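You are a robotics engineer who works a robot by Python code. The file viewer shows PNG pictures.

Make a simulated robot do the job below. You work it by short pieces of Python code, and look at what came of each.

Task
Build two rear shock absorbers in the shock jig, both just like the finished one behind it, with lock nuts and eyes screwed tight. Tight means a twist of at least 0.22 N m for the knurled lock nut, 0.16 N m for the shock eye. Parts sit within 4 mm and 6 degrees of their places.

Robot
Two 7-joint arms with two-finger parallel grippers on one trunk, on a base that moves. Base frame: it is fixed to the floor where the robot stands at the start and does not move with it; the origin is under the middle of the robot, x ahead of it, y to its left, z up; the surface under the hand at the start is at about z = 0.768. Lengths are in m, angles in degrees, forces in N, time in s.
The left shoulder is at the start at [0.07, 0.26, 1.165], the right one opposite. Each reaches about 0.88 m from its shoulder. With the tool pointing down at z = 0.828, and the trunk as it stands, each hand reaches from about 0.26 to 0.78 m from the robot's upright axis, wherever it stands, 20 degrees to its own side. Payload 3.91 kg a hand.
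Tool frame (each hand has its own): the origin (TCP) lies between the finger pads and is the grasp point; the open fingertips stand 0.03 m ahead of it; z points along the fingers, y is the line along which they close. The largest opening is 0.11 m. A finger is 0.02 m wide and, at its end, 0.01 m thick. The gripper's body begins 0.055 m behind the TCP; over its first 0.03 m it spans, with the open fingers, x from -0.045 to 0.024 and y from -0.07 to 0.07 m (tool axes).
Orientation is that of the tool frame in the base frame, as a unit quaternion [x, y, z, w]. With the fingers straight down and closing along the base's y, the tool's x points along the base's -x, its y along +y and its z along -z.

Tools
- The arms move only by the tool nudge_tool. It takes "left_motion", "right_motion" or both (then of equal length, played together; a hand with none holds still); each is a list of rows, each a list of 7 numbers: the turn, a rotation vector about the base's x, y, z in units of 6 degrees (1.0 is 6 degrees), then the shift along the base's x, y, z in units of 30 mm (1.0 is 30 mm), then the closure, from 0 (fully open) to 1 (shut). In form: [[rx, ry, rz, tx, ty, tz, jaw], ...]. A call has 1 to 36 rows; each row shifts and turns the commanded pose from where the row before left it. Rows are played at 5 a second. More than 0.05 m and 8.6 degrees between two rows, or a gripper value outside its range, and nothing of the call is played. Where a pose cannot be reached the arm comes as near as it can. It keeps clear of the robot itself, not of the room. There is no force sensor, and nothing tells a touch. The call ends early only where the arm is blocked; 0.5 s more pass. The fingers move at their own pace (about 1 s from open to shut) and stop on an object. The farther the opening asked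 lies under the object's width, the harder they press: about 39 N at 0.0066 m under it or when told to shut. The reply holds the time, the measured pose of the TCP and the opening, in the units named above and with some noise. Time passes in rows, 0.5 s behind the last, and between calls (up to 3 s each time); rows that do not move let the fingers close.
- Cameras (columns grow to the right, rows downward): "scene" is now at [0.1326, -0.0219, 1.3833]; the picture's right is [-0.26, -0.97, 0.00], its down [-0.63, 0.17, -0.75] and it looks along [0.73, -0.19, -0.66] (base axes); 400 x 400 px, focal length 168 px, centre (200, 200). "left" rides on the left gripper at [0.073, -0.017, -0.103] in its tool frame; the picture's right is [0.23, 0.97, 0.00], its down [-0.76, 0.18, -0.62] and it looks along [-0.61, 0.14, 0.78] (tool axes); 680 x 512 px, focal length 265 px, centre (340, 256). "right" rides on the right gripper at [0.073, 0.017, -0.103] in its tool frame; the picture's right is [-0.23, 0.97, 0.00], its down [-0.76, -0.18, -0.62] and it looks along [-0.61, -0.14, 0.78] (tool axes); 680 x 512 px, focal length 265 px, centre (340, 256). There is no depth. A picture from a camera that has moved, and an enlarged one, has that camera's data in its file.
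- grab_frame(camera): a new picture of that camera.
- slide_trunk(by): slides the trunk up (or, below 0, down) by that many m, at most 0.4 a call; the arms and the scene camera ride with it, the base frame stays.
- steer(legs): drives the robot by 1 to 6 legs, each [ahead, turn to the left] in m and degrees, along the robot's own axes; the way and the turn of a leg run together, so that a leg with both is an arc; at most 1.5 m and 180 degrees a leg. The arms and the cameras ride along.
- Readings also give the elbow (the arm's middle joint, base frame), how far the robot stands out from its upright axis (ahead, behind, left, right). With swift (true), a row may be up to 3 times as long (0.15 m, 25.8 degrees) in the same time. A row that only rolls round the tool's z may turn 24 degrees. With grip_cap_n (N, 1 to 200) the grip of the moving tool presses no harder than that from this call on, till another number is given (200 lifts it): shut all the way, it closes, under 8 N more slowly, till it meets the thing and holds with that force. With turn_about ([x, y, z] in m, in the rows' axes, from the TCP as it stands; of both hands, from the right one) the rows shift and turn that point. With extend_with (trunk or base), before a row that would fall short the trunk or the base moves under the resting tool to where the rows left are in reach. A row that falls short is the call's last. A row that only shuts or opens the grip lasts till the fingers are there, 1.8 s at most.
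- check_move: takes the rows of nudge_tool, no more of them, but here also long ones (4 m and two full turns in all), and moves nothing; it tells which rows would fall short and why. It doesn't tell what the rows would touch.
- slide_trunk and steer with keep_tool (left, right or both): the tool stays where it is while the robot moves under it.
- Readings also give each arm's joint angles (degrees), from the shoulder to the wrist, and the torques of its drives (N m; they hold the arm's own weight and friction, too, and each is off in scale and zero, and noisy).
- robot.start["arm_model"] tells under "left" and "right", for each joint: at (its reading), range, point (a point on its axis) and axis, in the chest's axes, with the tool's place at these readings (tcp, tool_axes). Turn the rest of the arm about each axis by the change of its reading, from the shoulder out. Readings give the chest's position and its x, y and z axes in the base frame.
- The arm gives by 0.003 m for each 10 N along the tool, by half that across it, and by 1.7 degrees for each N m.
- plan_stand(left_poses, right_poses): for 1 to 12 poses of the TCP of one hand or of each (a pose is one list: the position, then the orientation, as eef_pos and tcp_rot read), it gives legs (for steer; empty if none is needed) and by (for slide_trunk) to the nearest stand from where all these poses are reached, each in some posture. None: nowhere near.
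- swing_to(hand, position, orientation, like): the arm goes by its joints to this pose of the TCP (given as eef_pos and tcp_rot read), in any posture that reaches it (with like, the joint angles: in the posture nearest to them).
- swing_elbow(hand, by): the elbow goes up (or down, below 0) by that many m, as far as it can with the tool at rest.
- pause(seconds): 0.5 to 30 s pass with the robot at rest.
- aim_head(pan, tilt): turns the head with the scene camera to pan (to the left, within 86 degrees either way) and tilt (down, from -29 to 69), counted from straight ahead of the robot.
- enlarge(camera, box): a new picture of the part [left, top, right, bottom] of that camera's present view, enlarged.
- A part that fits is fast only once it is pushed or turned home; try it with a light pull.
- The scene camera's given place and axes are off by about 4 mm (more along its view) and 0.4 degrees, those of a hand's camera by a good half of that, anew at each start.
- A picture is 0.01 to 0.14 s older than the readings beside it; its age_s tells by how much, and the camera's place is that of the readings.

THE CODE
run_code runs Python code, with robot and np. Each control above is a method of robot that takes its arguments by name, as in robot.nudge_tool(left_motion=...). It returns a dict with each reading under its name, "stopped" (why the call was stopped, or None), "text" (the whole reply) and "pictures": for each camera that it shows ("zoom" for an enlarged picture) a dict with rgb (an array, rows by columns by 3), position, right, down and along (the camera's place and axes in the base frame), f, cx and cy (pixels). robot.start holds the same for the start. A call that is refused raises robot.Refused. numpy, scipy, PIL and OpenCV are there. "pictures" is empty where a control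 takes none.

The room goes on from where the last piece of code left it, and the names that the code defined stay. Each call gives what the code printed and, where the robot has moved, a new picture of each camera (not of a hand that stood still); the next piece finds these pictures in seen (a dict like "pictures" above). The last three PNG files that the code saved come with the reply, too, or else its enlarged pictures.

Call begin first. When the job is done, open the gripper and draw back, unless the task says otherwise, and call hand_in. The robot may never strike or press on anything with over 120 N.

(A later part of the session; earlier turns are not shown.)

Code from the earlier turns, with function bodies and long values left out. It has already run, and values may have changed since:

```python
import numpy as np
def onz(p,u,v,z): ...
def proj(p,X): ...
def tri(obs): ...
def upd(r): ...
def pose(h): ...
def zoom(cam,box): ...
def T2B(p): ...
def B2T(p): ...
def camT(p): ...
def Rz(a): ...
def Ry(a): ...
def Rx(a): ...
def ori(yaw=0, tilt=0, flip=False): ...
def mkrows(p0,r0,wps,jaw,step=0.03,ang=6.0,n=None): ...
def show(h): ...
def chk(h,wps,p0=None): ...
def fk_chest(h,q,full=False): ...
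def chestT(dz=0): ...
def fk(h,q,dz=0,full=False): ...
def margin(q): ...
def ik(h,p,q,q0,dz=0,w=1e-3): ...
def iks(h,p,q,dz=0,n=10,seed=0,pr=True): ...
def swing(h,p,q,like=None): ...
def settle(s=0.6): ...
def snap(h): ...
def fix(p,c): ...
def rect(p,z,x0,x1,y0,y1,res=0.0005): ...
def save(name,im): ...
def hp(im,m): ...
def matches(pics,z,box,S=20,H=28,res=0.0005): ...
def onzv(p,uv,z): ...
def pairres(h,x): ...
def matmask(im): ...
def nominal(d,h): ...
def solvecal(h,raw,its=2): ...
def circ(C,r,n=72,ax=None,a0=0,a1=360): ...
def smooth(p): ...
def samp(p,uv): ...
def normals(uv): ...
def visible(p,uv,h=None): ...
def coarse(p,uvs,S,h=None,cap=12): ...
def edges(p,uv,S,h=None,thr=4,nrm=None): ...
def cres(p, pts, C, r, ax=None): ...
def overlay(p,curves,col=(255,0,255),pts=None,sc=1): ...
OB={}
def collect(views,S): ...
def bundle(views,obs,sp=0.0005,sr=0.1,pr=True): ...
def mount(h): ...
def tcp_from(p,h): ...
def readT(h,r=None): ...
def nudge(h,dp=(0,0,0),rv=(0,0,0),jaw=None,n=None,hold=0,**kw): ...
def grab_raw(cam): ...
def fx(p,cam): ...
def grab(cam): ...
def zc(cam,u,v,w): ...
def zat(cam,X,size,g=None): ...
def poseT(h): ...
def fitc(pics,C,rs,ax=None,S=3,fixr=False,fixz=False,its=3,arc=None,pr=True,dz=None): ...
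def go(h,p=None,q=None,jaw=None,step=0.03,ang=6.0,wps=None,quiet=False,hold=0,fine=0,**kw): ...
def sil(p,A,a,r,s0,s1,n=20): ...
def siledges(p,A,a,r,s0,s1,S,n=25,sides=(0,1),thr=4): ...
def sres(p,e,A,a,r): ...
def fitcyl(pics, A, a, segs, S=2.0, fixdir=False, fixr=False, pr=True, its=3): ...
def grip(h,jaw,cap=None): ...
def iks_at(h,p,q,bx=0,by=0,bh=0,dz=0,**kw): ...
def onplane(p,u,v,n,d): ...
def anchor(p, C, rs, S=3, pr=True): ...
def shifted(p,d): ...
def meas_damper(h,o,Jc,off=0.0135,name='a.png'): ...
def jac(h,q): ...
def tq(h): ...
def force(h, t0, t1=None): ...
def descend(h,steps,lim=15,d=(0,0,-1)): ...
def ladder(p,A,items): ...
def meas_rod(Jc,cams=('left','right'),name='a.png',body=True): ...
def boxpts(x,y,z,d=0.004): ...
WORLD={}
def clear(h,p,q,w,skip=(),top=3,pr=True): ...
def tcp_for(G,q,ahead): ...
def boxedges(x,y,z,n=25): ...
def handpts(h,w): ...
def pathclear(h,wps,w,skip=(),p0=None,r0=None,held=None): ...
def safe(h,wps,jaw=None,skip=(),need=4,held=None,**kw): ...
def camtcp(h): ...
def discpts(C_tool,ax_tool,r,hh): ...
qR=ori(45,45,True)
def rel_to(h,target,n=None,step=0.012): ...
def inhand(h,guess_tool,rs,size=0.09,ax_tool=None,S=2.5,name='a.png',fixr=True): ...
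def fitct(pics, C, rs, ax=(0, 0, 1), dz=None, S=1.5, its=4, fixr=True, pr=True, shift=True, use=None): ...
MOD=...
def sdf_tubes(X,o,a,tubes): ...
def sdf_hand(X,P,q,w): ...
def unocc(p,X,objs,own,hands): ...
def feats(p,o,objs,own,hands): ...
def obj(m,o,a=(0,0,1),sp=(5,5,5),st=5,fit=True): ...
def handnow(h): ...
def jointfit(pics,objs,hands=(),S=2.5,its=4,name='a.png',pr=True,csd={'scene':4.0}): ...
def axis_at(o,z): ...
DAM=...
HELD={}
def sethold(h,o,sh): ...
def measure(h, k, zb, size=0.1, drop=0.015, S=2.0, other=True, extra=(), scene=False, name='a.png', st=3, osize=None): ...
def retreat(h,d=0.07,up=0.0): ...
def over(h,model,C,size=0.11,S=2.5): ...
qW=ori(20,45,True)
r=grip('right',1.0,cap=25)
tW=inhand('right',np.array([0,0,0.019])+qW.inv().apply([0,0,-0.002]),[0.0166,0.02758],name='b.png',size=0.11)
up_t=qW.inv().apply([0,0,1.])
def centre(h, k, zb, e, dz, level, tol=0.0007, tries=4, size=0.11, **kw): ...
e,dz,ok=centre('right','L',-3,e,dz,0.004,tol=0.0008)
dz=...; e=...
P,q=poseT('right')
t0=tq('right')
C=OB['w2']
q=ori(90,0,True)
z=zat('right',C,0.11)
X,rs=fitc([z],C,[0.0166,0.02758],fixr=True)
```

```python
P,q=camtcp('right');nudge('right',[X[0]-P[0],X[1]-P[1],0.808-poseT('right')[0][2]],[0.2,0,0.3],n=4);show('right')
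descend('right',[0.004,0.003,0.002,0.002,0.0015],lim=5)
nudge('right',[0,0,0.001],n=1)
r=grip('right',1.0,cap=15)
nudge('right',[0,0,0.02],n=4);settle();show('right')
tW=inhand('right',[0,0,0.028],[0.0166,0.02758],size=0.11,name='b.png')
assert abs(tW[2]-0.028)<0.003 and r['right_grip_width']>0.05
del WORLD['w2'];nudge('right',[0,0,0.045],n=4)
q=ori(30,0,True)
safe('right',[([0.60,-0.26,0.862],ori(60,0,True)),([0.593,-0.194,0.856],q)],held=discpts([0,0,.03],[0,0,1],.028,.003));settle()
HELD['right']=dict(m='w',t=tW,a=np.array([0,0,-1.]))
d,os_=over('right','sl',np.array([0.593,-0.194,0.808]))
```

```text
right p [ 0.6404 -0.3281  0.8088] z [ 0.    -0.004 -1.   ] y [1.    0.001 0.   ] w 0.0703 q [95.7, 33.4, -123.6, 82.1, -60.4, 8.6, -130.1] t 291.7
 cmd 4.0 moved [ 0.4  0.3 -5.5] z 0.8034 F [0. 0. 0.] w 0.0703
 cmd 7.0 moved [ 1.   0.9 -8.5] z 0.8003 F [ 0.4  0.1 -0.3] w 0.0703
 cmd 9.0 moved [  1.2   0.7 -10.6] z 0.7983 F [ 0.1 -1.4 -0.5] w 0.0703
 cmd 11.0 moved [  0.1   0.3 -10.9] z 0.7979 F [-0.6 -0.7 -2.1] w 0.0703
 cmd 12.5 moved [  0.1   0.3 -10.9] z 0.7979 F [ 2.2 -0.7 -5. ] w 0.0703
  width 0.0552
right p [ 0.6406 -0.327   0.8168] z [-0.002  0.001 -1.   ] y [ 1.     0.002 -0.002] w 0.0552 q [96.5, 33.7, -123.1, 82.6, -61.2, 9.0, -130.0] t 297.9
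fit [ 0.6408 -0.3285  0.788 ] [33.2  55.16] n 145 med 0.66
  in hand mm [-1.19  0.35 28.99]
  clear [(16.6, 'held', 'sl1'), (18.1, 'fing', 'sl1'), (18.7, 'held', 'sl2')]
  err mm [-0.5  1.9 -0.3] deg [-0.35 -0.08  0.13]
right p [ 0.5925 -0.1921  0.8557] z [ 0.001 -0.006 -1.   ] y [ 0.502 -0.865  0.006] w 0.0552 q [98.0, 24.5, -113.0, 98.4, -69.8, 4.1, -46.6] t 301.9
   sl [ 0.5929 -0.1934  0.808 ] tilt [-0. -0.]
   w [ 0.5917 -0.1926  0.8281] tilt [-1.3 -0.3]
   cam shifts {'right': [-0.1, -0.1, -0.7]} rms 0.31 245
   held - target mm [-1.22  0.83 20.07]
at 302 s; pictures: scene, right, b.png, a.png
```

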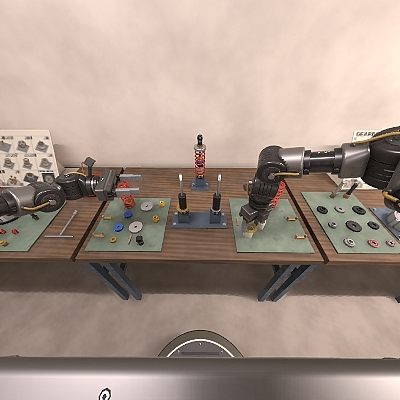

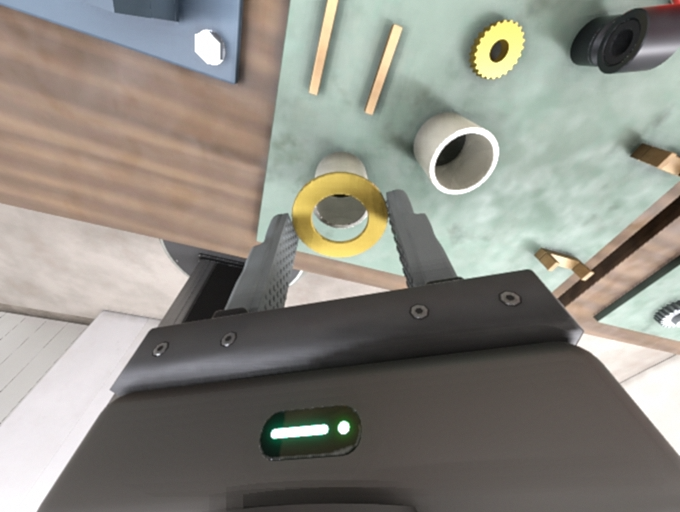

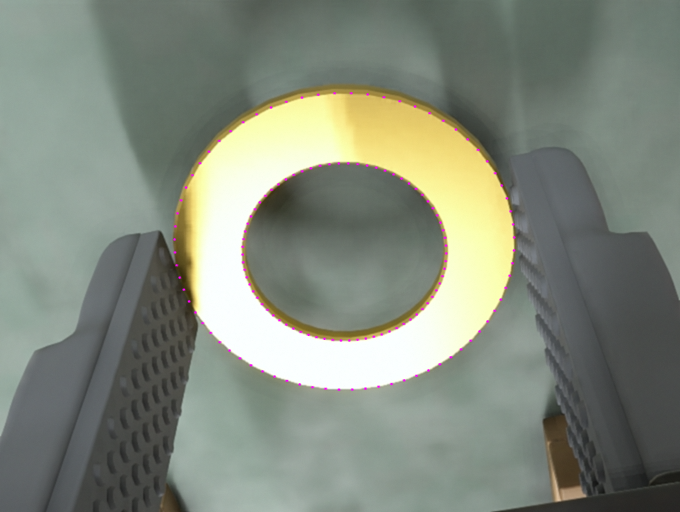

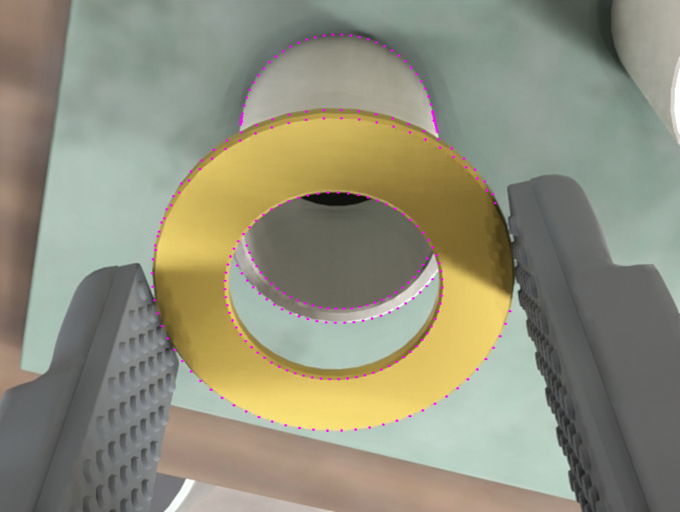

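```python
nudge('right',[-d[0],-d[1],-(d[2]-0.004)],n=4);settle()
d,os_=over('right','sl',np.array([0.593,-0.194,0.808]),S=1.5)
assert np.linalg.norm(d[:2])<0.002 and d[2]<0.006
grip('right',0.36);nudge('right',[0,0,0.04],n=4)
W=np.r_[os_[1]['o'][:2],0.811];WORLD['w']=[(W[0],W[1],.0276,.811)]
safe('right',[([0.58,-0.20,0.90],ori(20,20,True)),(tcp_for(W+[0,0,0.04],qW,0.016),qW)],skip=['w']);settle()
z=zat('right',W,0.11);X,rs=fitc([z],W,[0.0166,0.02758],fixr=True)
assert np.linalg.norm(X-W)<0.004
rel_to('right',tcp_for([X[0],X[1],0.8125],qW,0.019))
r=grip('right',1.0,cap=25)
assert 0.05<r['right_grip_width']<0.058
nudge('right',[0,0,0.03],n=4);del WORLD['w']
settle();tW=inhand('right',np.array([0,0,0.019])+qW.inv().apply([0,0,-0.002]),[0.0166,0.02758],name='b.png',size=0.11)
up_t=qW.inv().apply([0,0,1.]);HELD['right']=dict(m='w',t=tW,a=up_t)
safe('left',[([0.57,0.19,1.0],ori(-60,85,True))],quiet=True)
safe('right',[([0.58,-0.19,1.07],qR),(axis_at(DAM['R'],1.045)-qR.apply(tW),qR)],held=discpts(tW,up_t,.028,.003))
rel_to('right',axis_at(DAM['R'],0.939)-qR.apply(tW),step=0.015);settle()
e,dz,os_=measure('right','R',-3,S=3,size=0.11)
e,dz,ok=centre('right','R',-3,e,dz,0.004,tol=0.0008)
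```

```text
sl [ 0.5922 -0.1943  0.8083] tilt [ 0. -0.]
   w [ 0.5918 -0.1952  0.8113] tilt [-0.9 -0.4]
   cam shifts {'right': [-0.0, 0.0, -0.8]} rms 0.33 203
   held - target mm [-0.33 -0.92  3.  ]
  width 0.0702
  clear [(28.0, 'fing', 'sl2'), (28.7, 'fing', 'sl1'), (72.0, 'wrist', 'damR')]
  err mm [ 1.1  0.1 -0.1] deg [ 0.3  -0.06 -0.3 ]
right p [ 0.5823 -0.199   0.8623] z [ 0.666  0.242 -0.705] y [ 0.337 -0.941 -0.005] w 0.0702 q [83.5, 46.6, -107.5, 127.4, -38.9, -52.2, -51.9] t 308.5
fit [ 0.5929 -0.1947  0.8124] [33.2  55.16] n 132 med 0.71
  width 0.054
fit [ 0.5945 -0.1954  0.841 ] [33.2  55.16] n 127 med 0.77
  in hand mm [ 0.36  0.22 20.43]
  clear [(78.2, 'body', 'sprL'), (80.3, 'wrist', 'sprL'), (110.5, 'fing', 'damL')]
  clear [(21.1, 'fing', 'damR'), (22.1, 'held', 'damR'), (33.9, 'fing', 'sl1')]
  err mm [-0.3 -0.3 -1.9] deg [ 0.04  0.02 -0.11]
right p [ 0.6648 -0.072   1.0573] z [ 0.501  0.5   -0.707] y [ 0.706 -0.709 -0.001] w 0.054 q [107.4, 31.4, -98.7, 108.7, -48.1, -11.1, -56.7] t 317.7
   dam [ 0.6757 -0.0603  0.9211] tilt [-0.  -0.8]
   w [ 0.6776 -0.0602  0.9416] tilt [0.1 0.4]
   cam shifts {'left': [-1.1, -0.4, -0.9], 'right': [1.0, 0.4, 0.4]} rms 0.3 477
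   lower end off axis mm [1.95 0.3 ] above body top 17.4, above tip -84.1 tilt vs rod [0.1 1.2]
   dam [ 0.6763 -0.0589  0.9212] tilt [ 0.  -0.7]
   w [ 0.6763 -0.0586  0.9268] tilt [0.1 0. ]
   cam shifts {'left': [-0.2, 0.6, -1.7], 'right': [0.2, -0.7, 0.9]} rms 0.28 435
   lower end off axis mm [0.03 0.26] above body top 2.6, above tip -98.9 tilt vs rod [0.1 0.8]
at 322 s; pictures: scene, right, left, b.png, a.png
```

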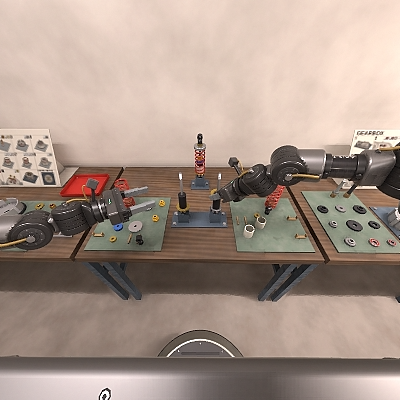

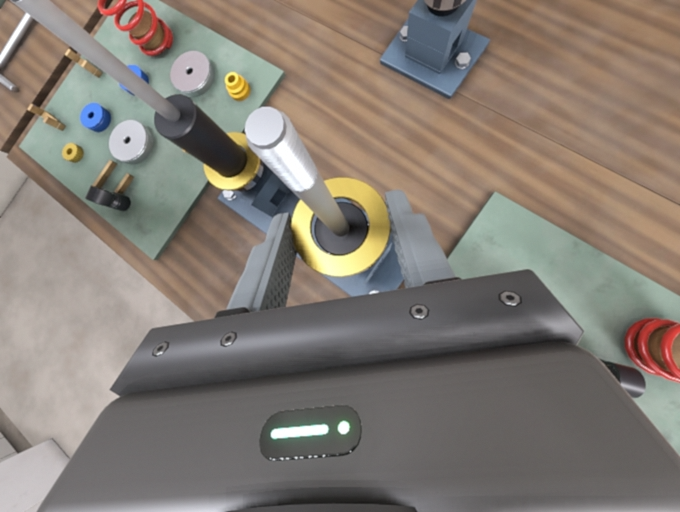

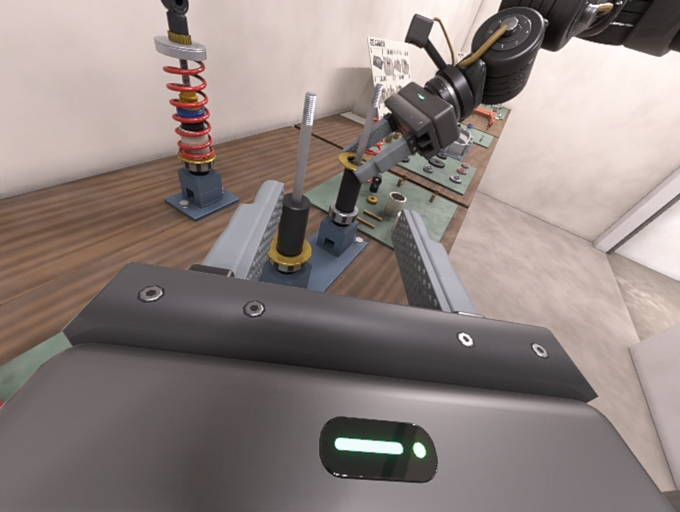

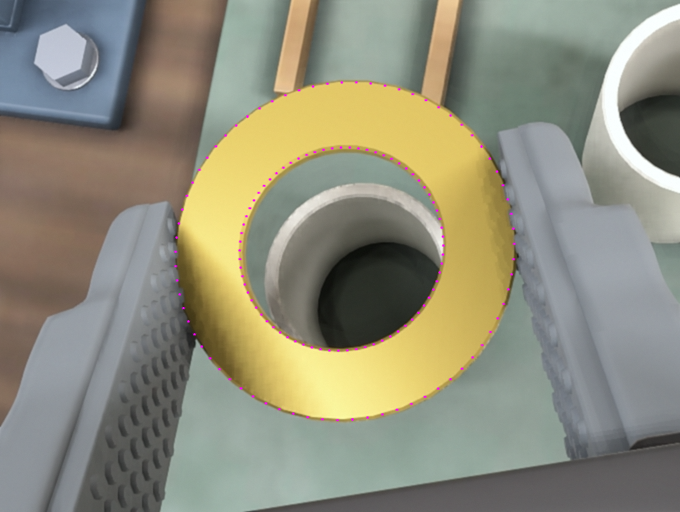

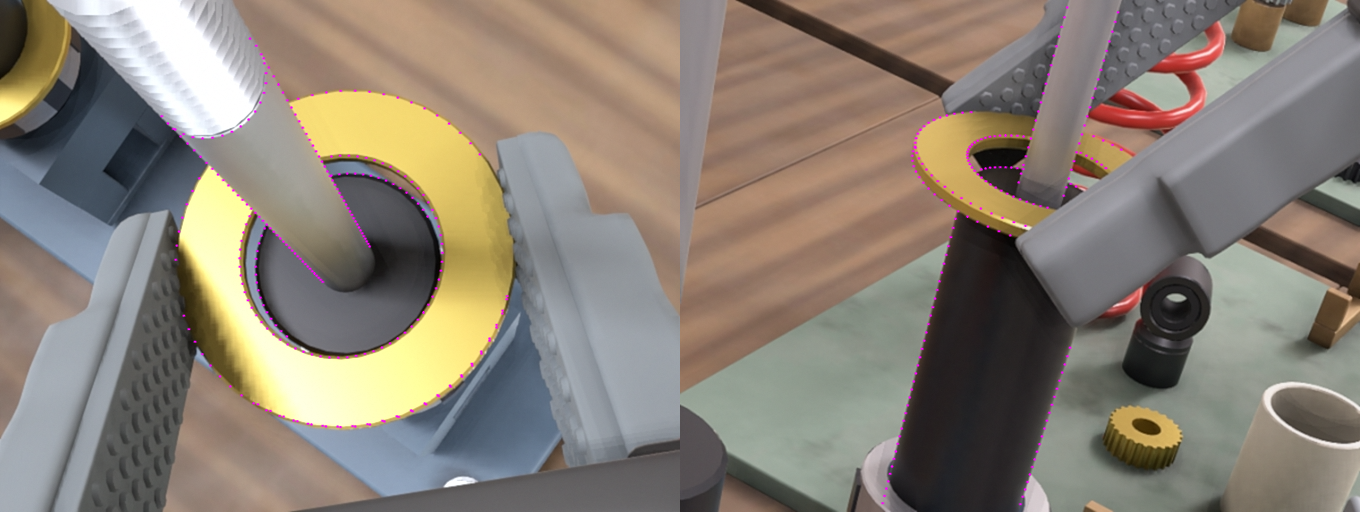

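```python
t0=tq('right');nudge('right',[0,-0.0001,-dz-0.008],n=4);print(force('right',t0)[:3])
e,dz,os_=measure('right','R',-3,size=0.11)
assert dz<-0.005 and np.abs(os_[1]['a'][:2]).max()<0.06
D=-(0.0705+dz)
for i in range(3):
    nudge('right',[0,0.0003,D/3],n=4);print(force('right',t0)[:3],poseT('right')[0])
grip('right',0.36);retreat('right');WORLD['damR'].append((.675,-.058,.028,.854))
S1c=np.array([0.5925,-0.1945,0.808]);WORLD['sl1']=[(S1c[0],S1c[1],.0195,.809)]
safe('right',[([0.58,-0.17,0.92],ori(30,45,True)),(tcp_for(S1c+[0,0,0.04],qW,0.016),qW)],jaw=0.5,skip=['sl1']);settle()
os_,sh=jointfit([zat('left',[0.675,-0.058,0.86],0.14)],[DAM['R'],obj('w',[0.675,-0.058,0.853],sp=(1,1,3))],hands=[handnow('left')],name='b.png')
os_,sh=jointfit([zat('right',S1c,0.1)],[obj('sl',S1c,st=0.1,sp=(4,4,0.7))],hands=[handnow('right')]);X=os_[0]['o']-sh['right']
pathclear('right',[(tcp_for(X-[0,0,0.012],qW,0.017),qW)],0.055,skip=['sl1'])
```

```text
[-0.7851 -0.5411  0.1532]
   dam [ 0.676  -0.0592  0.9211] tilt [-0.  -0.4]
   w [ 0.6753 -0.0593  0.9166] tilt [0.1 0.1]
   cam shifts {'left': [-0.5, -0.1, -1.2], 'right': [0.5, 0.1, 0.7]} rms 0.26 412
   lower end off axis mm [-0.65 -0.13] above body top -7.5, above tip -109.0 tilt vs rod [0.2 0.4]
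[-2.0775 -0.9643  0.1208] [ 0.6645 -0.0692  0.909 ]
[-2.9724 -0.461   1.7087] [ 0.665  -0.0693  0.8883]
[-5.5712 -2.2268  0.1868] [ 0.6635 -0.0688  0.8681]
  width 0.0707
  clear [(28.9, 'fing', 'sl2'), (41.6, 'fing', 'damR'), (69.4, 'fing', 'sticks')]
  err mm [ 2.1  1.4 -0.5] deg [-0.06  0.2   0.13]
right p [ 0.5839 -0.197   0.8588] z [ 0.661  0.243 -0.71 ] y [ 0.344 -0.939 -0.   ] w 0.0547 q [86.9, 45.5, -111.0, 127.5, -38.3, -51.4, -50.0] t 330.3
   dam [ 0.6761 -0.0591  0.9213] tilt [-0.1 -0.6]
   w [ 0.6755 -0.0583  0.8527] tilt [ 0.4 -1.2]
   cam shifts {'left': [-0.4, 0.2, -1.0]} rms 0.26 221
   sl [ 0.594  -0.1937  0.8077] tilt [ 0. -0.]
   cam shifts {'right': [-0.1, -0.0, 0.4]} rms 0.16 235
  clear [(13.6, 'fing', 'sl2'), (32.2, 'fing', 'sticks'), (46.4, 'body', 'mat')]
at 331 s; pictures: scene, right, b.png, a.png
```

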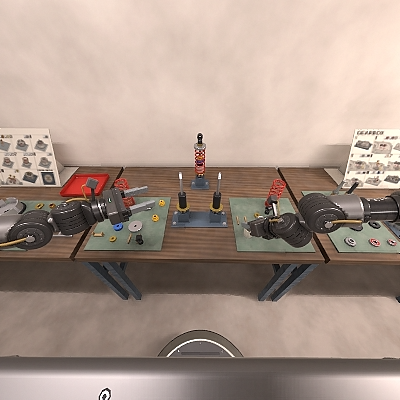

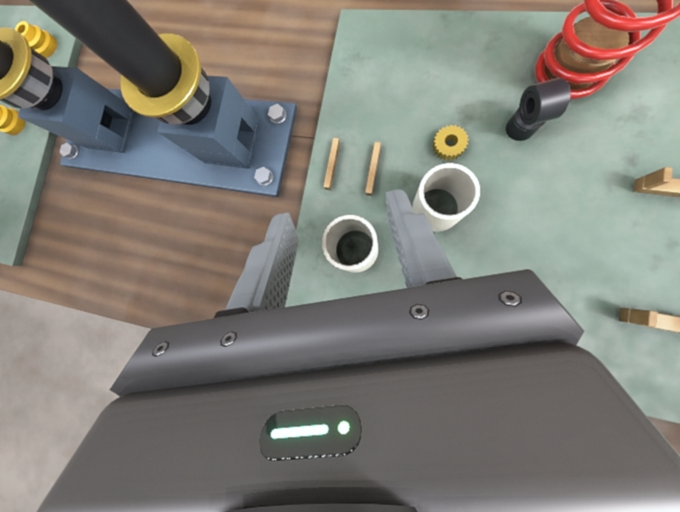

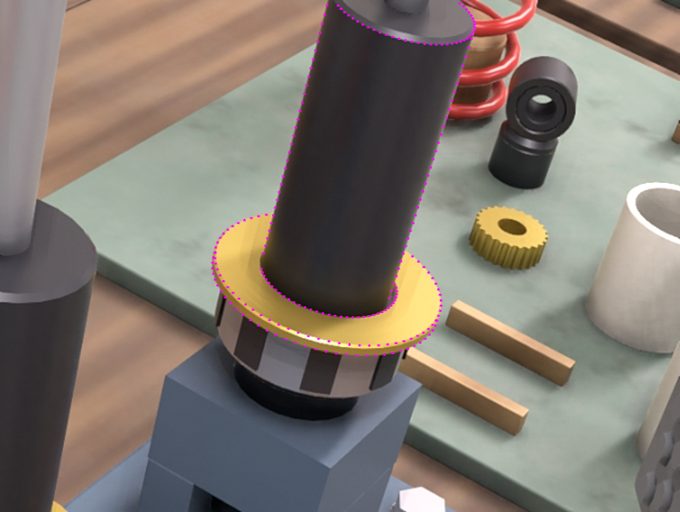

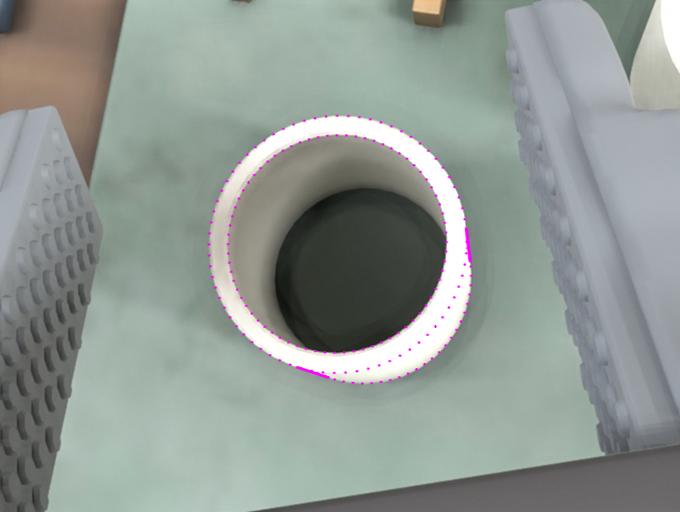

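```python
def holdfit(h,m,t,a,size=0.1,name='b.png',S=2.5):
    P,q=camtcp(h);C=P+q.apply(t)
    os_,sh=jointfit([zat(h,C,size)],[obj(m,C,q.apply(a),st=2,sp=(3,3,3))],hands=[handnow(h)],S=S,name=name);sethold(h,os_[0],sh)
    print('   in hand mm',(HELD[h]['t']*1000).round(2));return HELD[h]['t']
rel_to('right',tcp_for(X-[0,0,0.012],qW,0.017))
r=grip('right',1.0,cap=20)
assert 0.035<r['right_grip_width']<0.041
nudge('right',[0,0,0.05],n=4);del WORLD['sl1'];settle()
up_t=qW.inv().apply([0,0,1.]);tS=holdfit('right','sl',np.array([0,0,0.017])+up_t*0.012,up_t)
safe('right',[([0.58,-0.19,1.09],qR),(axis_at(DAM['R'],1.08)-qR.apply(tS),qR)],held=discpts(tS-up_t*.02,up_t,.0195,.04))
rel_to('right',axis_at(DAM['R'],0.977)-qR.apply(tS),step=0.015);settle()
e,dz,os_=measure('right','R',-40,S=3,size=0.11,drop=0.01,osize=0.16)
e,dz,ok=centre('right','R',-40,e,dz,0.004,tol=0.0007,drop=0.01,osize=0.16)
```

```text
width 0.0374
   sl [ 0.5946 -0.1967  0.8592] tilt [-0.2 -0. ]
   cam shifts {'right': [-0.1, -0.0, -0.0]} rms 0.18 163
   in hand mm [9.8  0.46 9.04]
  clear [(18.2, 'held', 'damR'), (30.6, 'fing', 'damR'), (41.1, 'held', 'sl2')]
  err mm [1.9 3.8 0.4] deg [-0.14  0.06 -0.03]
right p [ 0.668  -0.0654  1.0799] z [ 0.499  0.498 -0.709] y [ 0.707 -0.707  0.001] w 0.0372 q [111.2, 30.0, -98.8, 106.9, -49.2, -7.6, -54.9] t 338.7
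   dam [ 0.6756 -0.0589  0.9213] tilt [-0.  -0.8]
   sl [ 0.6745 -0.0588  0.978 ] tilt [-0.2 -0. ]
   cam shifts {'left': [-0.5, -0.3, -1.2], 'right': [0.6, 0.2, 0.2]} rms 0.28 575
   lower end off axis mm [-0.94  0.32] above body top 16.7, above tip -84.8 tilt vs rod [-0.2  0.7]
   dam [ 0.6758 -0.0606  0.9212] tilt [-0.  -0.8]
   sl [ 0.6752 -0.0608  0.9638] tilt [-0.2  0. ]
   cam shifts {'left': [-1.2, 0.0, -0.4], 'right': [1.1, 0.1, -0.1]} rms 0.24 526
   lower end off axis mm [-0.49 -0.16] above body top 2.6, above tip -98.9 tilt vs rod [-0.1  0.8]
at 343 s; pictures: scene, right, b.png, a.png
```

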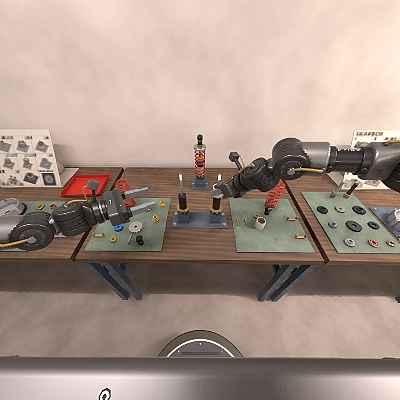

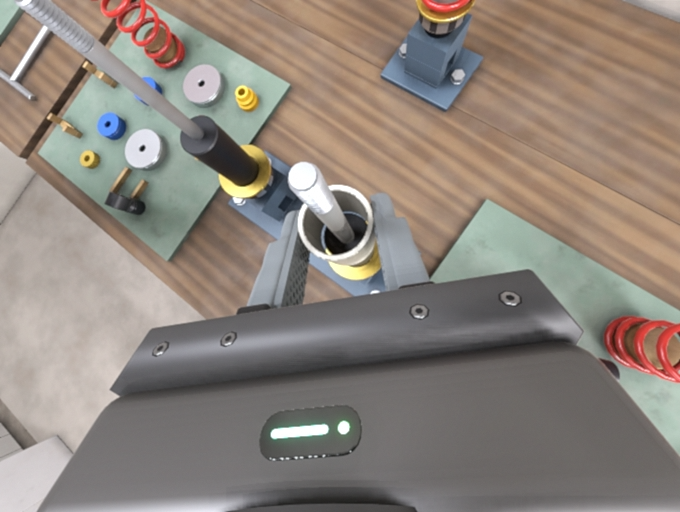

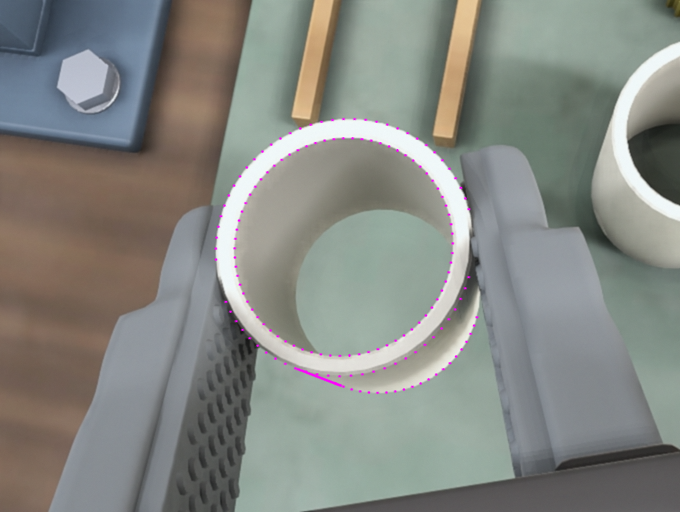

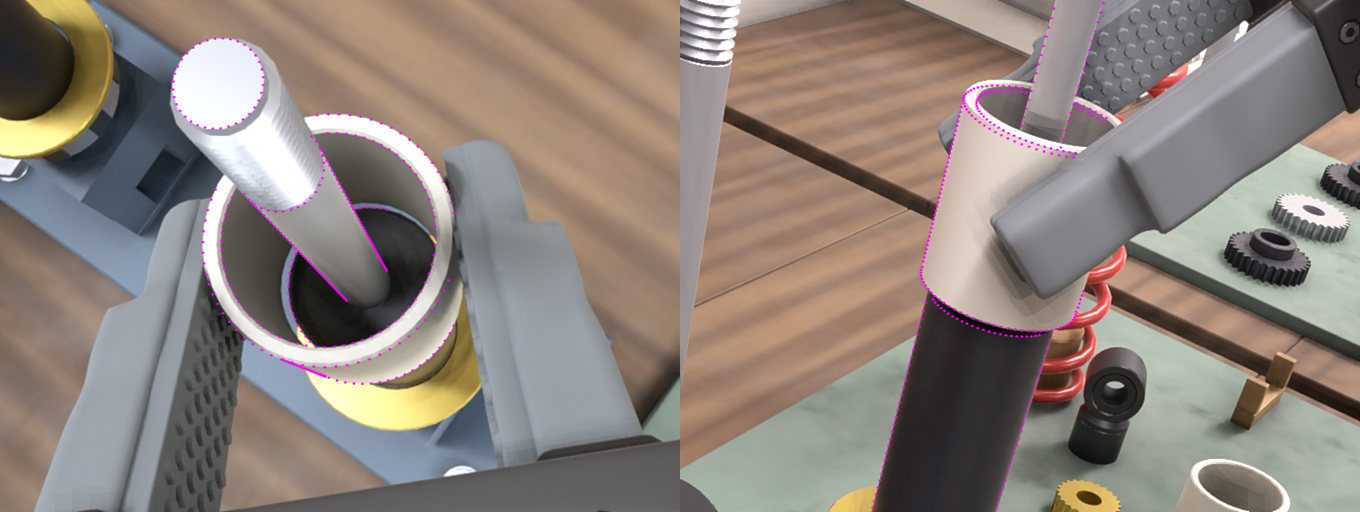

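```python
MOD['sl']=dict(tubes=[(16.3,19.2,-42,0)],circ=[(16.25,0),(19.2,0),(19.2,-42)],sil=[(19.2,-40,-2)])
HELD['right']['t']=HELD['right']['t']+HELD['right']['a']*0.001
t0=tq('right');nudge('right',[0.0004,0.0003,-dz-0.008],n=4);print(force('right',t0)[:3])
e,dz,os_=measure('right','R',-42,size=0.11,drop=0.01,osize=0.16)
assert dz<-0.005 and np.abs(os_[1]['a'][:2]).max()<0.04
D=-(0.0668+dz)
for i in range(3):
    nudge('right',[0,0.0005,D/3],n=4);F=force('right',t0)[:3];print(F,poseT('right')[0])
    assert abs(F[2])<8
grip('right',0.5);retreat('right');WORLD['damR'].append((.675,-.058,.0195,.896))
S2c=OB['sl2'].copy()
safe('right',[([0.60,-0.20,0.93],ori(30,45,True)),(tcp_for(S2c+[0,0,0.04],qW,0.016),qW)],jaw=0.5,skip=['sl2']);settle()
os_,sh=jointfit([zat('left',[0.675,-0.058,0.87],0.14)],[DAM['R'],obj('sl',[0.675,-0.058,0.895],sp=(1,1,3)),obj('w',[0.675,-0.058,0.853],sp=(1,1,3))],hands=[handnow('left')],name='b.png')
os_,sh=jointfit([zat('right',S2c,0.1)],[obj('sl',S2c,st=0.1,sp=(4,4,0.7))],hands=[handnow('right')]);X=os_[0]['o']-sh['right']
pathclear('right',[(tcp_for(X-[0,0,0.012],qW,0.017),qW)],0.055,skip=['sl2'])
```

```text
[-1.2913 -0.1439 -1.7725]
   dam [ 0.676  -0.0594  0.9211] tilt [-0.1 -0.8]
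   sl [ 0.6755 -0.0597  0.9542] tilt [-0.3 -0.2]
   cam shifts {'left': [-0.3, 0.1, -1.0], 'right': [0.2, -0.2, 0.5]} rms 0.24 492
   lower end off axis mm [-0.29 -0.34] above body top -9.0, above tip -110.5 tilt vs rod [-0.2  0.6]
[-4.8073 -3.3871 -0.7436] [ 0.6659 -0.0687  0.9341]
[-2.5645 -1.2093  1.0891] [ 0.665  -0.0685  0.9141]
[-5.4115 -4.6716  1.816 ] [ 0.6656 -0.0689  0.8952]
  width 0.0555
  clear [(37.5, 'fing', 'damR'), (59.2, 'fing', 'sticks'), (65.0, 'fing', 'nutR')]
  err mm [-0.1  0.2  0.5] deg [ 0.18 -0.16  0.19]
right p [ 0.6273 -0.2565  0.8599] z [ 0.666  0.246 -0.704] y [ 0.345 -0.939 -0.002] w 0.0555 q [84.9, 53.9, -110.1, 118.2, -27.0, -39.4, -67.8] t 352.3
   dam [ 0.6759 -0.0595  0.9213] tilt [-0.6  0.2]
   sl [ 0.6759 -0.0593  0.8938] tilt [ 0. -1.]
   w [ 0.6751 -0.0578  0.8524] tilt [-0.1 -0.3]
   cam shifts {'left': [-0.8, 1.0, -0.9]} rms 0.3 316
   sl [ 0.638  -0.2528  0.8078] tilt [ 0.  -0.1]
   cam shifts {'right': [-0.0, 0.0, 0.6]} rms 0.17 241
  clear [(18.8, 'fing', 'sticks'), (27.6, 'fing', 'nutR'), (46.3, 'body', 'mat')]
at 353 s; pictures: scene, right, b.png, a.png
```

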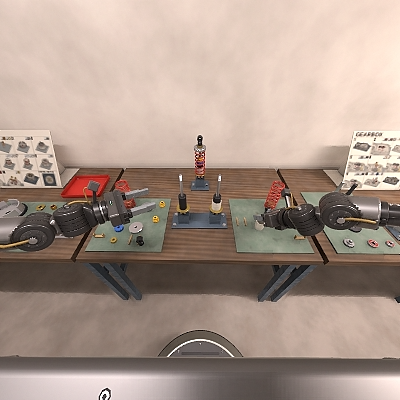

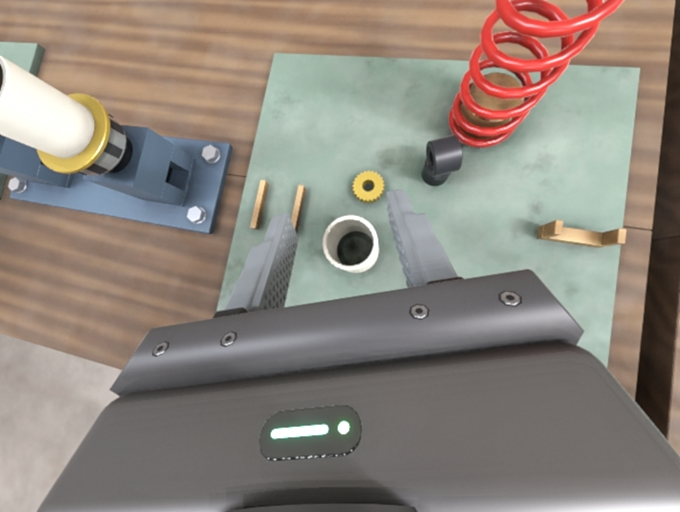

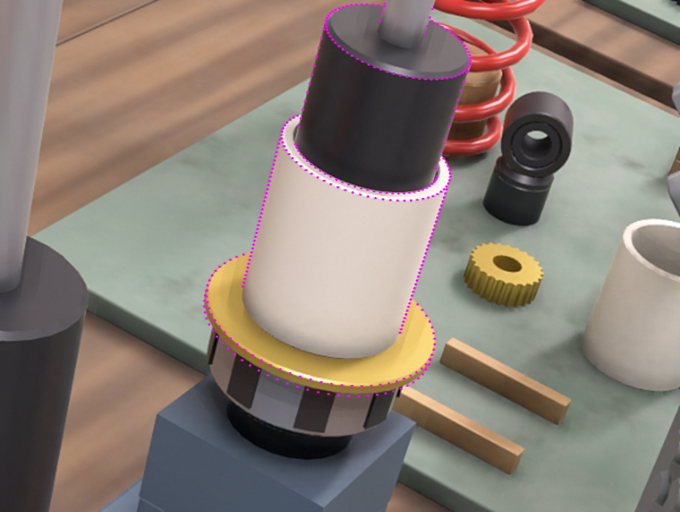

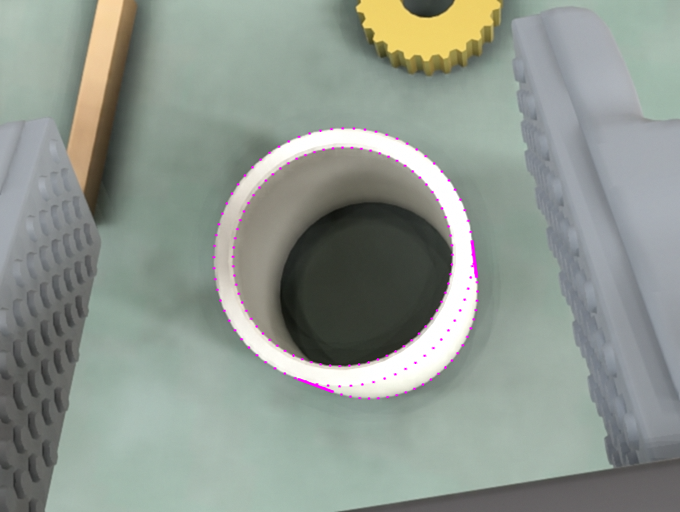

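```python
safe('left',[([0.65,0.25,1.0],ori(-80,85,True))],quiet=True)
rel_to('right',tcp_for(X-[0,0,0.012],qW,0.017))
r=grip('right',1.0,cap=20)
assert 0.035<r['right_grip_width']<0.041
nudge('right',[0,0,0.05],n=4);del WORLD['sl2'];settle()
up_t=qW.inv().apply([0,0,1.]);tS=holdfit('right','sl',np.array([0,0,0.017])+up_t*0.012,up_t)
q=ori(25,45,True)
safe('right',[([0.58,-0.19,1.09],q),([0.60,0.03,1.09],q),(axis_at(DAM['L'],1.08)-q.apply(tS),q)],held=discpts(tS-up_t*.021,up_t,.0195,.042))
rel_to('right',axis_at(DAM['L'],0.979)-q.apply(tS),step=0.015);settle()
e,dz,os_=measure('right','L',-42,S=3,size=0.11,drop=0.01,osize=0.16)
e,dz,ok=centre('right','L',-42,e,dz,0.004,tol=0.0007,drop=0.01,osize=0.16)
```

```text
clear [(70.2, 'wrist', 'sprL'), (70.9, 'body', 'sprL'), (190.8, 'body', 'mat')]
  width 0.0375
   sl [ 0.6407 -0.2529  0.8556] tilt [0.8 0.2]
   cam shifts {'right': [-0.1, -0.0, 0.1]} rms 0.28 160
   in hand mm [ 8.49  0.2  10.03]
  clear [(16.8, 'held', 'damL'), (31.8, 'fing', 'damL'), (53.0, 'held', 'damR')]
  err mm [ 0.6 -0.   1.9] deg [ 0.2   0.26 -0.21]
right p [0.6634 0.0731 1.0829] z [ 0.639  0.299 -0.709] y [ 0.419 -0.908 -0.005] w 0.0375 q [115.9, 1.3, -102.9, 94.9, -60.2, -17.5, -19.5] t 363.6
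   dam [0.6746 0.0797 0.9215] tilt [-0.  -0.8]
   sl [0.6736 0.079  0.9775] tilt [ 0.7 -0.3]
   cam shifts {'left': [0.4, -0.6, -1.6], 'right': [-0.4, 0.6, -0.0]} rms 0.3 556
   lower end off axis mm [-1.49 -0.31] above body top 14.0, above tip -87.5 tilt vs rod [0.7 0.5]
   dam [0.6748 0.0798 0.9215] tilt [ 0.  -0.9]
   sl [0.6754 0.0787 0.9696] tilt [ 0.4 -0.2]
   cam shifts {'left': [0.4, 0.2, -1.2], 'right': [-0.4, -0.2, -0.4]} rms 0.26 572
   lower end off axis mm [ 0.3  -0.87] above body top 6.1, above tip -95.4 tilt vs rod [0.4 0.7]
   dam [0.6747 0.0797 0.9213] tilt [ 0.  -0.9]
   sl [0.6754 0.0793 0.9673] tilt [ 0.4 -0.1]
   cam shifts {'left': [0.3, 0.1, -1.3], 'right': [-0.3, -0.1, 0.3]} rms 0.26 567
   lower end off axis mm [ 0.4  -0.18] above body top 4.0, above tip -97.5 tilt vs rod [0.4 0.7]
at 369 s; pictures: scene, right, left, b.png, a.png
```

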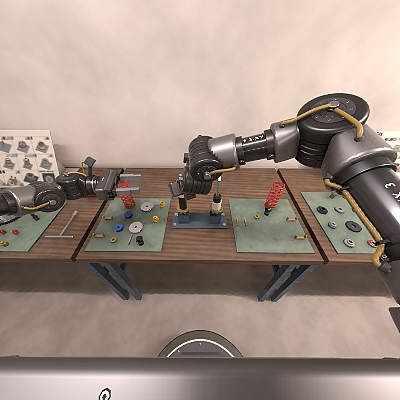

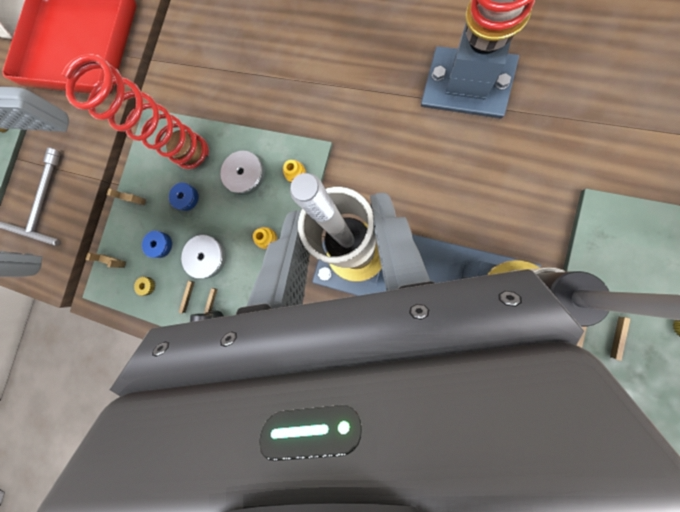

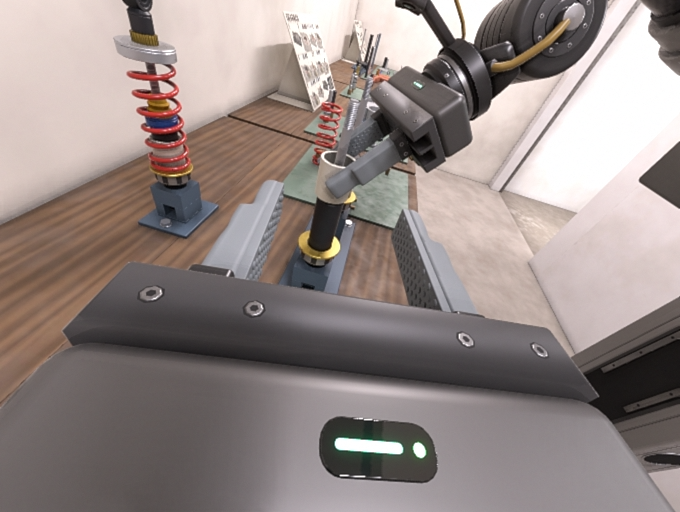

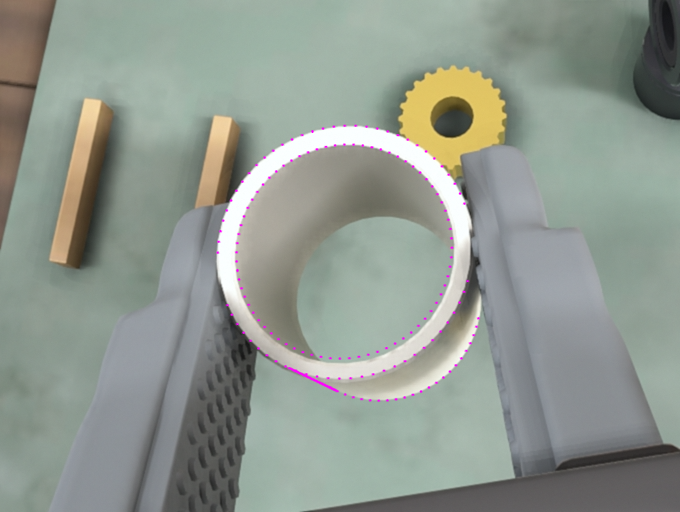

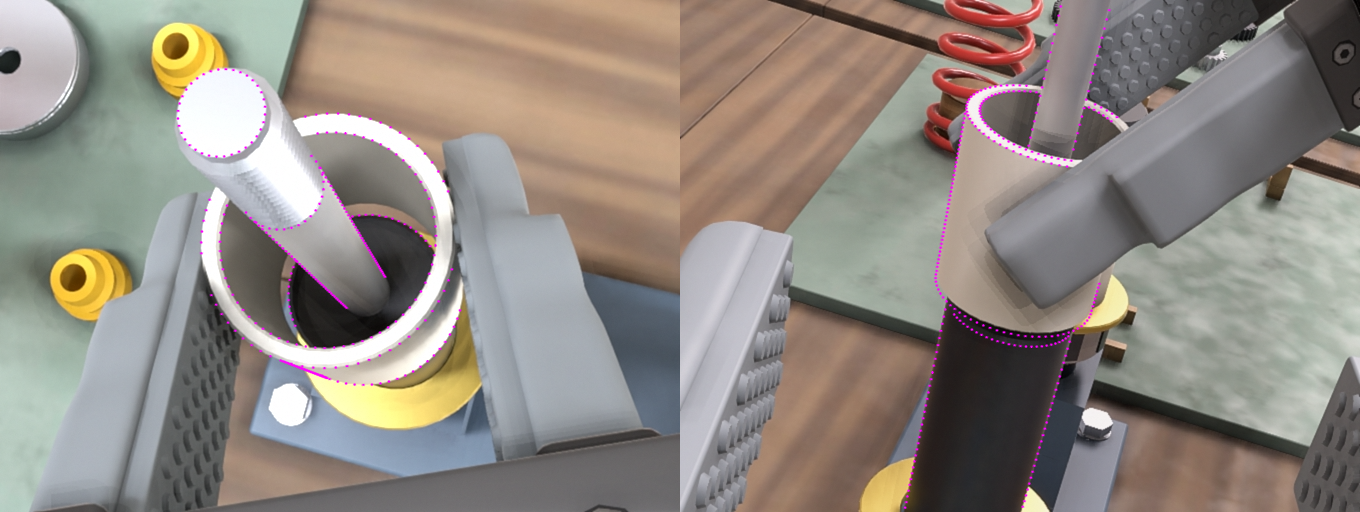

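```python
MOD['sl']=dict(tubes=[(16.3,19.2,-40.5,0)],circ=[(16.25,0),(19.2,0),(19.2,-40.5)],sil=[(19.2,-39,-2)])
t0=tq('right');nudge('right',[-0.0003,0.0003,-dz-0.009],n=4);print(force('right',t0)[:3])
e,dz,os_=measure('right','L',-40.5,size=0.11,drop=0.01,osize=0.16)
assert dz<-0.005 and np.abs(os_[1]['a'][:2]).max()<0.04
D=-(0.0668+dz)
for i in range(3):
    nudge('right',[0,0.0006,D/3],n=4);F=force('right',t0)[:3];print(F,poseT('right')[0])
    assert abs(F[2])<8
grip('right',0.5);retreat('right');WORLD['damL'].append((.675,.082,.0195,.896))
safe('right',[([0.55,-0.02,1.0],ori(30,55,True)),([0.56,-0.17,1.04],ori(60,85,True))],jaw=0.0,quiet=True);settle()
os_,sh=jointfit([zat('left',[0.675,0.082,0.87],0.14),zat('right',[0.675,0.082,0.87],0.14)],[DAM['L'],obj('sl',[0.675,0.082,0.893],sp=(1,1,3)),obj('w',[0.675,0.082,0.853],sp=(1,1,3))],hands=[handnow('left'),handnow('right')],name='b.png')
for n,w in(('bl1',.052),('bl2',.052),('bump1',.042),('bump2',.042),('seat1',.072),('seat2',.072)):
    for yaw in(0,-20,-40,-60,-80):
        q=ori(yaw,45,True);print(n,yaw,end='');clear('left',tcp_for([*OB[n][:2],0.7835],q,0.019),q,w,skip=[n],top=2)
```

```text
[-0.3828  0.454   0.1801]
   dam [0.675  0.0799 0.9213] tilt [ 0.  -0.5]
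   sl [0.675  0.0803 0.9551] tilt [ 0.4 -0.1]
   cam shifts {'left': [0.7, -0.9, -1.4], 'right': [-0.7, 0.9, 0.6]} rms 0.28 562
   lower end off axis mm [-0.28  0.46] above body top -6.6, above tip -108.1 tilt vs rod [0.4 0.4]
[-1.1307 -1.5848  1.2645] [0.6649 0.0756 0.9333]
[ 0.27    1.1398 -0.6955] [0.6645 0.077  0.9141]
[-2.2963  0.201  -0.9312] [0.6638 0.077  0.8937]
  width 0.0553
  clear [(38.3, 'fing', 'damR'), (55.2, 'fing', 'damL'), (58.9, 'body', 'damR')]
   dam [0.675  0.08   0.9214] tilt [ 0.  -0.7]
   sl [0.6746 0.0808 0.894 ] tilt [-0.  -1.1]
   w [0.6754 0.0812 0.8526] tilt [ 0.3 -0.7]
   cam shifts {'left': [0.5, 0.9, -0.8], 'right': [-0.5, 0.7, -0.6]} rms 0.29 655
bl1 0   tip 0.7 [(6.0, 'fing', 'cradles'), (10.0, 'fing', 'seat1')]
bl1 -20   tip 0.7 [(8.1, 'fing', 'seat1'), (15.4, 'fing', 'cradles')]
bl1 -40   tip 0.7 [(12.0, 'fing', 'seat1'), (13.9, 'body', 'cradles')]
bl1 -60   tip 0.7 [(8.7, 'fing', 'nutL'), (13.4, 'body', 'cradles')]
bl1 -80   tip 0.7 [(9.4, 'fing', 'nutL'), (12.6, 'body', 'cradles')]
bl2 0   tip 0.7 [(16.4, 'fing', 'cradles'), (23.3, 'fing', 'seat1')]
bl2 -20   tip 0.7 [(10.7, 'fing', 'cradles'), (14.1, 'fing', 'sprL')]
bl2 -40   tip 0.7 [(2.9, 'fing', 'sprL'), (17.8, 'fing', 'cradles')]
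bl2 -60   tip 0.7 [(-1.1, 'fing', 'sprL'), (16.4, 'fing', 'bl1')]
bl2 -80   tip 0.7 [(-6.3, 'fing', 'sprL'), (8.2, 'body', 'sprL')]
bump1 0   tip 0.7 [(9.1, 'body', 'eyeL'), (19.4, 'fing', 'seat1')]
bump1 -20   tip 0.7 [(12.2, 'body', 'eyeL'), (23.0, 'fing', 'seat1')]
bump1 -40   tip 0.7 [(11.3, 'body', 'eyeL'), (24.8, 'body', 'seat1')]
bump1 -60   tip 0.7 [(13.5, 'body', 'eyeL'), (24.8, 'body', 'seat1')]
bump1 -80   tip 0.7 [(-10.5, 'body', 'sprL'), (24.8, 'body', 'seat1')]
bump2 0   tip 0.7 [(6.9, 'fing', 'seat2'), (10.2, 'body', 'damL')]
bump2 -20   tip 0.7 [(6.2, 'fing', 'seat2'), (14.6, 'body', 'bump1')]
bump2 -40   tip 0.7 [(0.6, 'body', 'sprL'), (12.4, 'fing', 'seat2')]
bump2 -60   tip 0.7 [(-19.3, 'body', 'sprL'), (20.3, 'fing', 'seat2')]
bump2 -80   tip 0.7 [(-25.8, 'body', 'sprL'), (24.8, 'body', 'seat2')]
seat1 0   tip 0.7 [(-6.8, 'body', 'eyeL'), (8.4, 'fing', 'eyeL')]
seat1 -20   tip 0.7 [(-0.8, 'fing', 'eyeL'), (3.0, 'body', 'eyeL')]
seat1 -40   tip 0.7 [(1.1, 'fing', 'sticks'), (10.9, 'fing', 'eyeL')]
seat1 -60   tip 0.7 [(-2.5, 'fing', 'sticks'), (16.6, 'fing', 'eyeL')]
seat1 -80   tip 0.7 [(3.9, 'fing', 'sticks'), (18.6, 'fing', 'bl2')]
seat2 0   tip 0.7 [(9.8, 'fing', 'sprL'), (12.4, 'fing', 'bump2')]
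seat2 -20   tip 0.7 [(-3.0, 'body', 'sprL'), (6.1, 'fing', 'sprL')]
seat2 -40   tip 0.7 [(-21.5, 'body', 'sprL'), (-5.5, 'fing', 'sprL')]
seat2 -60   tip 0.7 [(-26.4, 'body', 'sprL'), (-17.6, 'fing', 'sprL')]
seat2 -80   tip 0.7 [(-24.5, 'body', 'sprL'), (-1.6, 'fing', 'sprL')]
at 380 s; pictures: scene, right, a.png, b.png
```

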